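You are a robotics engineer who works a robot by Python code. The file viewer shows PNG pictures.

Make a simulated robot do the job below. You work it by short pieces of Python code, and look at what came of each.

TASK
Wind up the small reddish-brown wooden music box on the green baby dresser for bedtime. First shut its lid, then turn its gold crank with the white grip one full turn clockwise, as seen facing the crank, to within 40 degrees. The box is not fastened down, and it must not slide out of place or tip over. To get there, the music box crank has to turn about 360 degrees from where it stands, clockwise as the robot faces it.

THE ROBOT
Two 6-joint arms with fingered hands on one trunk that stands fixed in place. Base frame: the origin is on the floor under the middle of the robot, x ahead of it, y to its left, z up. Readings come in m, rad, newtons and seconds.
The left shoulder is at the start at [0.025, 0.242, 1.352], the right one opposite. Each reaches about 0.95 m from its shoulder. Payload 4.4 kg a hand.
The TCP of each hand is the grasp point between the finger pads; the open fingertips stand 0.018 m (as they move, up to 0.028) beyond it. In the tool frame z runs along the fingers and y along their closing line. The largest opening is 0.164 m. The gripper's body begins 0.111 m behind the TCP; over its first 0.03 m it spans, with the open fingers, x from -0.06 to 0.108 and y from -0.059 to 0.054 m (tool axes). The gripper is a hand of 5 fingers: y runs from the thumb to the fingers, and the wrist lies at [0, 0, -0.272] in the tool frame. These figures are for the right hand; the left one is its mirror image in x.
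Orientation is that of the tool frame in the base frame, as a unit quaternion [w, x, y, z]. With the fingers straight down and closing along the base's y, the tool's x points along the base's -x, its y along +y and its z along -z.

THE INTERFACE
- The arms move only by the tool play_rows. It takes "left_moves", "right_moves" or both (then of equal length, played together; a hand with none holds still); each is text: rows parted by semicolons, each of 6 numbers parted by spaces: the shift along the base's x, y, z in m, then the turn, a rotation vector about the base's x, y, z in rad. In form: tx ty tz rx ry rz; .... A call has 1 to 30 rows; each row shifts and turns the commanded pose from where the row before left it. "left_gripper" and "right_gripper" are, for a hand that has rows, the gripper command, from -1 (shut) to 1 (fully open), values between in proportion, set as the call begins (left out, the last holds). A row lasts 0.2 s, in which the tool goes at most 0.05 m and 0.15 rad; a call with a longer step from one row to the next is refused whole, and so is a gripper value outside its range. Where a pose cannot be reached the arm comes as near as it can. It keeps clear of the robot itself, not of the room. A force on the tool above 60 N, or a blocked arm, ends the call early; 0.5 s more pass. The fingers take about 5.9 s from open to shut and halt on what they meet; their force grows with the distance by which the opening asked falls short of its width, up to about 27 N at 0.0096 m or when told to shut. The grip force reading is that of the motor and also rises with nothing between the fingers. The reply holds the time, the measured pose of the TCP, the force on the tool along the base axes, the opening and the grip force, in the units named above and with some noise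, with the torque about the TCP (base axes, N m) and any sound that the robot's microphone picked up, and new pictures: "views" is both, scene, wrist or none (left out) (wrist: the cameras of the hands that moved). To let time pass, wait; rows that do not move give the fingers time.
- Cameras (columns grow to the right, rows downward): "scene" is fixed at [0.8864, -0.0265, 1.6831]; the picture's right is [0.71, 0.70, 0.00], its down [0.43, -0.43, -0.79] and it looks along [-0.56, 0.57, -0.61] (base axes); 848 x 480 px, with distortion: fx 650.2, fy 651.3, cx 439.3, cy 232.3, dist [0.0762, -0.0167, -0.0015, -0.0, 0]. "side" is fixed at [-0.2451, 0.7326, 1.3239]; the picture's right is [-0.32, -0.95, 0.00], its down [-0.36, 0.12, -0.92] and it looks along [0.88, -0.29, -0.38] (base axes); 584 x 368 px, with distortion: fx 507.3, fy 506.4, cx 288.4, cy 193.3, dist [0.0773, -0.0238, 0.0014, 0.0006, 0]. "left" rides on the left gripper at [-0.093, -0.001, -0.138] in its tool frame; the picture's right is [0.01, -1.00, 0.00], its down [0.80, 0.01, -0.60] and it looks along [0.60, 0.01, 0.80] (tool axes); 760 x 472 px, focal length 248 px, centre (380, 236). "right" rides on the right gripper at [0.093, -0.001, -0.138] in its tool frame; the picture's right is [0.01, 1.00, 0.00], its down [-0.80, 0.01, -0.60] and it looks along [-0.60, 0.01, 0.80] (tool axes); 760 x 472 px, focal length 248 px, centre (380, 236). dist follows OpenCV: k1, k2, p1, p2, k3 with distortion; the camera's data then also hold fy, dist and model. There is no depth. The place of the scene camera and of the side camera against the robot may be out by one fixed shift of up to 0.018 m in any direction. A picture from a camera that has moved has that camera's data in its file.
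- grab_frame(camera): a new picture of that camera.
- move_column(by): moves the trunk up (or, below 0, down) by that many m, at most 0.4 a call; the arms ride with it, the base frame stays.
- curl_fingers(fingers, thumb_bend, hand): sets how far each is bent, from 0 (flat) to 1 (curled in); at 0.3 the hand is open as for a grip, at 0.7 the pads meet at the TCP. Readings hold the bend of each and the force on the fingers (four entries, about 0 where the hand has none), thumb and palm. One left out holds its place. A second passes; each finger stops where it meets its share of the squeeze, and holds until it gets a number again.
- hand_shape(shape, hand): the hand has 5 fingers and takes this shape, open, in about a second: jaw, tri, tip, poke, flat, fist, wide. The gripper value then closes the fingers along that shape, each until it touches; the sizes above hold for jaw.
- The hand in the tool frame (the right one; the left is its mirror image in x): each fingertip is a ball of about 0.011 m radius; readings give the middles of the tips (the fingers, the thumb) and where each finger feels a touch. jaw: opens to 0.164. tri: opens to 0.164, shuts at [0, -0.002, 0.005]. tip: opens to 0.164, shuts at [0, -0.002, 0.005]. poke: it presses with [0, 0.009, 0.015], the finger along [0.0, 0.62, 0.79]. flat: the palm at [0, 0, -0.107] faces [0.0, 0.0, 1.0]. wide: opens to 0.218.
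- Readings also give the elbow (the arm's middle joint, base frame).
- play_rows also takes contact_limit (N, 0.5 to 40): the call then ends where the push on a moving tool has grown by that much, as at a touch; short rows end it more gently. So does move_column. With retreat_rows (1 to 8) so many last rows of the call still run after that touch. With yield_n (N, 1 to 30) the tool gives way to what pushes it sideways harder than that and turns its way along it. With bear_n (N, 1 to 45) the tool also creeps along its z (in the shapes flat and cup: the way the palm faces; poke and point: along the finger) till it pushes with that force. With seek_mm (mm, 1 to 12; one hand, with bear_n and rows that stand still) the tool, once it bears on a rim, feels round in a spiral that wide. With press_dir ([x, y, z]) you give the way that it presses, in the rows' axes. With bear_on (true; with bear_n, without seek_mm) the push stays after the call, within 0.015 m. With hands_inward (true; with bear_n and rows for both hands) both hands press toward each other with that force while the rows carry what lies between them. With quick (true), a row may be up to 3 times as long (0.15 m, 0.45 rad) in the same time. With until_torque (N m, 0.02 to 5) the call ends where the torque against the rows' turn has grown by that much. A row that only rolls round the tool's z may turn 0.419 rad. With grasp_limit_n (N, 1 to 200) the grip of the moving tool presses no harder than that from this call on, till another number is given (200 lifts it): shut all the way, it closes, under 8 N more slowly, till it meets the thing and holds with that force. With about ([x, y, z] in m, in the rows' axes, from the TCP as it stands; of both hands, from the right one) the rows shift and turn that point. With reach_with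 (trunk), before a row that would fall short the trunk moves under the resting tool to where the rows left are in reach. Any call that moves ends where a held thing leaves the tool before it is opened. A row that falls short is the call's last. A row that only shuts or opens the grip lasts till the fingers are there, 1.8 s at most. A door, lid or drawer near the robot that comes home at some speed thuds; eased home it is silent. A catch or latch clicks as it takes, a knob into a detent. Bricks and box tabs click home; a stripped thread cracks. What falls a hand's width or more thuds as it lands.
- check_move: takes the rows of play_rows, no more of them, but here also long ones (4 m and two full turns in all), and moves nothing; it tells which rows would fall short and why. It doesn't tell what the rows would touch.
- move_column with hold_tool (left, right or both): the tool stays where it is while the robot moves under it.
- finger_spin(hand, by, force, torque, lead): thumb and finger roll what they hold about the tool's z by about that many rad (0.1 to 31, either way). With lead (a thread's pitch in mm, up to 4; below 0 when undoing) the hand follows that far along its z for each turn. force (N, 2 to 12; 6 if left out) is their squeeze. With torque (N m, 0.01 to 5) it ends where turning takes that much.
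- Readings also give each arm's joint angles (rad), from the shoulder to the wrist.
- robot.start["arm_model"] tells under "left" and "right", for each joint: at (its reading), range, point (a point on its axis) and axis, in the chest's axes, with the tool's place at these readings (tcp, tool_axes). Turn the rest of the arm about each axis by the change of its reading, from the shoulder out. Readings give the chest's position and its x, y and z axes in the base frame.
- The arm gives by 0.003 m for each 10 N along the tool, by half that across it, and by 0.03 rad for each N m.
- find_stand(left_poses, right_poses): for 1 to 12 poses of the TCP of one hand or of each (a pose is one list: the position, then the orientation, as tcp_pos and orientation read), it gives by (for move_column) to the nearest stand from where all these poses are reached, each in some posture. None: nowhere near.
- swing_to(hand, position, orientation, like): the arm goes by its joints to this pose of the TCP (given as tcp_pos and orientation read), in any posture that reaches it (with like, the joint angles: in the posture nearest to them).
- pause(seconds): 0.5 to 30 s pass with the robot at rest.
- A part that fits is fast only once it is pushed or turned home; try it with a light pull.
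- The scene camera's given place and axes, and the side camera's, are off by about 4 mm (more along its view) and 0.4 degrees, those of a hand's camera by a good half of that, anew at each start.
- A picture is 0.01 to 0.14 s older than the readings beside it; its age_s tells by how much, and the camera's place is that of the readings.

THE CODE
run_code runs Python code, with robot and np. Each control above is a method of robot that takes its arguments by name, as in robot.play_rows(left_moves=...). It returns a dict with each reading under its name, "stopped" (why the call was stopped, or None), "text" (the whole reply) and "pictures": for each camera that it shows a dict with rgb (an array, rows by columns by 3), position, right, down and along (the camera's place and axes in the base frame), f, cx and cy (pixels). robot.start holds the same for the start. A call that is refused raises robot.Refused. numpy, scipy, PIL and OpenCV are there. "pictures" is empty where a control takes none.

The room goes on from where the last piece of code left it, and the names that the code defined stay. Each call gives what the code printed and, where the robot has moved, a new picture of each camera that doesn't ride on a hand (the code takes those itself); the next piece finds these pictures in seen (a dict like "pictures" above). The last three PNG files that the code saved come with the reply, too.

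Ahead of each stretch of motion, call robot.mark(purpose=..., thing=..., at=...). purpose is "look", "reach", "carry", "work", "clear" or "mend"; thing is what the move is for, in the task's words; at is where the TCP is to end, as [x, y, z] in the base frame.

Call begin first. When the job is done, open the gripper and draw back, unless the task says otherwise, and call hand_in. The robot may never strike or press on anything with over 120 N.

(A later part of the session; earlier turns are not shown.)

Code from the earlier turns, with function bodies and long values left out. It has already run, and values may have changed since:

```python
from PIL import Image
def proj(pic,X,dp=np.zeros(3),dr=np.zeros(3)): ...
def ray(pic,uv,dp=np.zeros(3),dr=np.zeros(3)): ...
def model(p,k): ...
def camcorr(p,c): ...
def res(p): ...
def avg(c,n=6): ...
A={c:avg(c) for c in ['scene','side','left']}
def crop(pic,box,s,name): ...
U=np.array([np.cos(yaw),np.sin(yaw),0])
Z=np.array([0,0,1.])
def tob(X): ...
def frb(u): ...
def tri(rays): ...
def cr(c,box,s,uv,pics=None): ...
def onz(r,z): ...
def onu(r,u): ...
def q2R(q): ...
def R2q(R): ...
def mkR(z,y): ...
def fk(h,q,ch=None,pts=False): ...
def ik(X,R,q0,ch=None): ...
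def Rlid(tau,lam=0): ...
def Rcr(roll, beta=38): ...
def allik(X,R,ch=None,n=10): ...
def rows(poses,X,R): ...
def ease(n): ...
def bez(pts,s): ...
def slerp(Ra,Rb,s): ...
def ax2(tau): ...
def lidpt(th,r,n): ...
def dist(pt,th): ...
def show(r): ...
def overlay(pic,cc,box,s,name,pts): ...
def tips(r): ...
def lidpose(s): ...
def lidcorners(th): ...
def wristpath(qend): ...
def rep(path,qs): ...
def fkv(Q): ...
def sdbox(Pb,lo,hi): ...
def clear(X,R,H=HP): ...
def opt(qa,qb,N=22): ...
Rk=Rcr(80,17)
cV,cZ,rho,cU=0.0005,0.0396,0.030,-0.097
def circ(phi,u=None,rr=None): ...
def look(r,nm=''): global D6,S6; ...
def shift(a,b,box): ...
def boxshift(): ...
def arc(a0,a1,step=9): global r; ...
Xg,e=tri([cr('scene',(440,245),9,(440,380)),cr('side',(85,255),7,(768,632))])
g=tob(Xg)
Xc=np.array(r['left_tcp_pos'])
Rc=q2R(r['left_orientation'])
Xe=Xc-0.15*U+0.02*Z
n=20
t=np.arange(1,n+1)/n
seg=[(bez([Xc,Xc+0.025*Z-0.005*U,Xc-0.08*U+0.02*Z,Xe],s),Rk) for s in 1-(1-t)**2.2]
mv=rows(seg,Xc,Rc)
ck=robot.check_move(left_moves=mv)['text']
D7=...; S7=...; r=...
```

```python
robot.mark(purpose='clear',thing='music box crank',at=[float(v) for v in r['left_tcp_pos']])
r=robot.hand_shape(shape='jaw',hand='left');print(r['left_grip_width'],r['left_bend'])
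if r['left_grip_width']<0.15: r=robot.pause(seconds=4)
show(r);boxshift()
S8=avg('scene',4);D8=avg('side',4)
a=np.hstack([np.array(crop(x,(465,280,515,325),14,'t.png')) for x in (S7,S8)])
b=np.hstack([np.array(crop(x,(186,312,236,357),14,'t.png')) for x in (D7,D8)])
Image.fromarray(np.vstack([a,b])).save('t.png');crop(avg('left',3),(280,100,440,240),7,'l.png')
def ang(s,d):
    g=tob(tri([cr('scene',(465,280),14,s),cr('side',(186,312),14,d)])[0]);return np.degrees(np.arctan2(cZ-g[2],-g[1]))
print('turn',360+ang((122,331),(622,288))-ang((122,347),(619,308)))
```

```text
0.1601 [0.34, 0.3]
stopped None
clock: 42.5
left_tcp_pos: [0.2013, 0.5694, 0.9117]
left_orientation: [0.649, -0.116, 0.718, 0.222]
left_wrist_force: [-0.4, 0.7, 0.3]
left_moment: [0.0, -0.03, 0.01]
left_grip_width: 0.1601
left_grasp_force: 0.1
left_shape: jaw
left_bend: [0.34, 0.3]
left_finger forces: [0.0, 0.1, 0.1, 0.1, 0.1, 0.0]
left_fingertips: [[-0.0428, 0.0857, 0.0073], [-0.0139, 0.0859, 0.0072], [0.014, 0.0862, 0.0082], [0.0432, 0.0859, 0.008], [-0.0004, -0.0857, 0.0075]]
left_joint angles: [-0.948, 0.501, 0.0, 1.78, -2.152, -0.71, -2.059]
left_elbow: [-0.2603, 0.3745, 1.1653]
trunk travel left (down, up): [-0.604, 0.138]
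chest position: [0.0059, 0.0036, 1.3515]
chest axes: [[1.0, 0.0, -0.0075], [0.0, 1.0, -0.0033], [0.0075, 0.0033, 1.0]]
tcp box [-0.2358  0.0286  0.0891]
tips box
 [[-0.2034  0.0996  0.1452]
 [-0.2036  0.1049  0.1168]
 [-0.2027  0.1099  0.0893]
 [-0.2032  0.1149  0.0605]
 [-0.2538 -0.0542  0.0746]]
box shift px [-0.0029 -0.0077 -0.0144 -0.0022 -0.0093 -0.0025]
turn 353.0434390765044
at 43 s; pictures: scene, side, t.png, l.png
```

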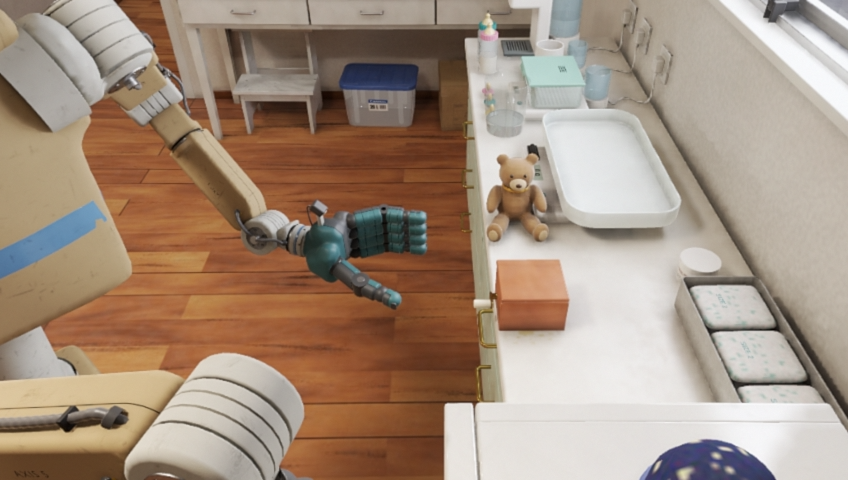

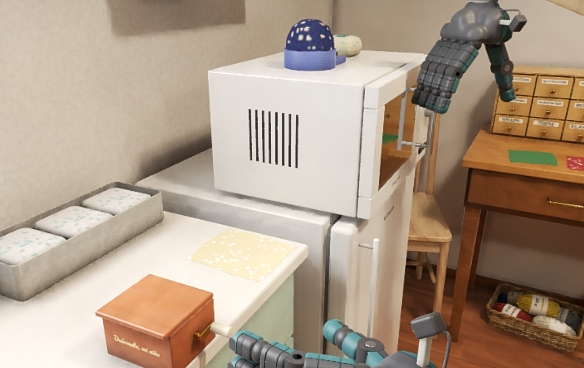

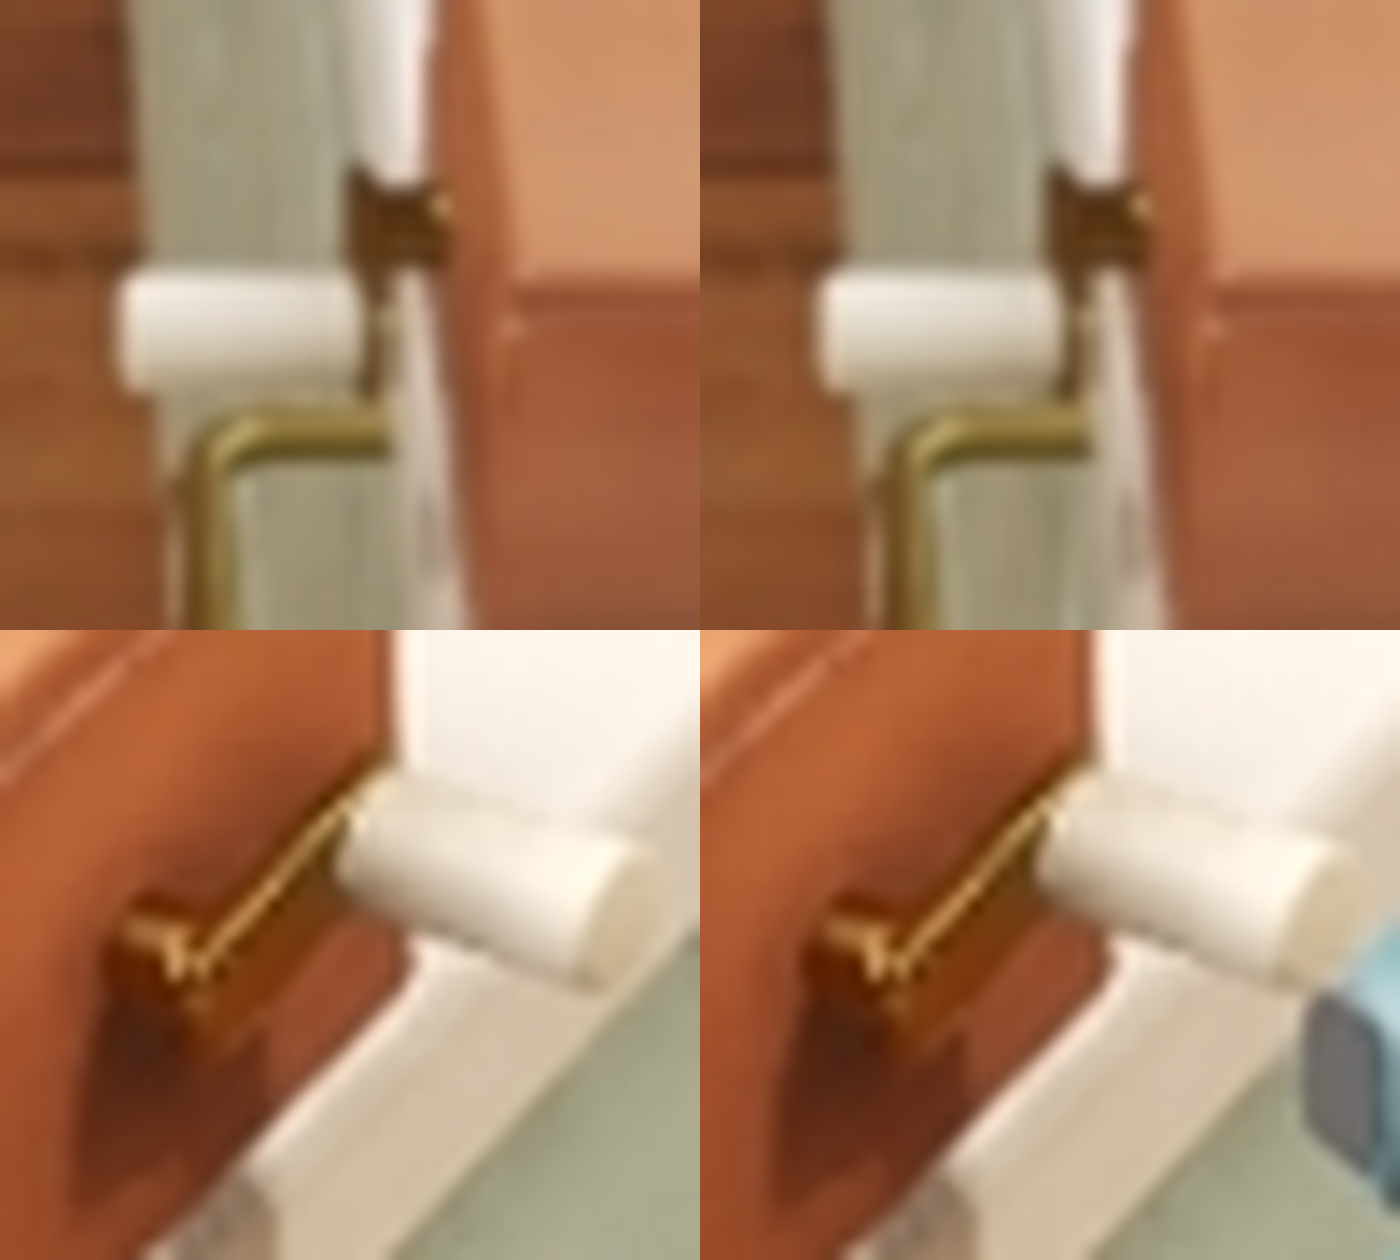

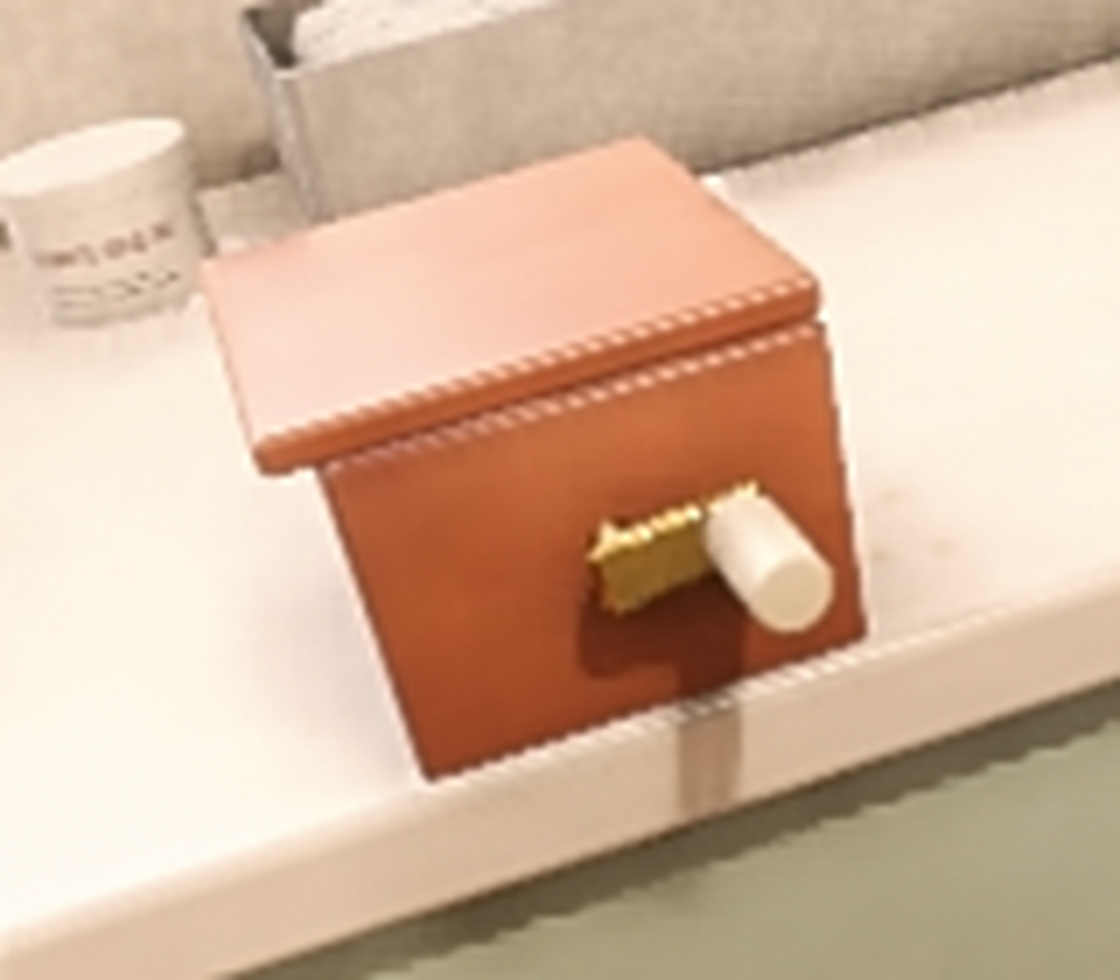

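Request:
hand_in()

```text
Handed in.
```

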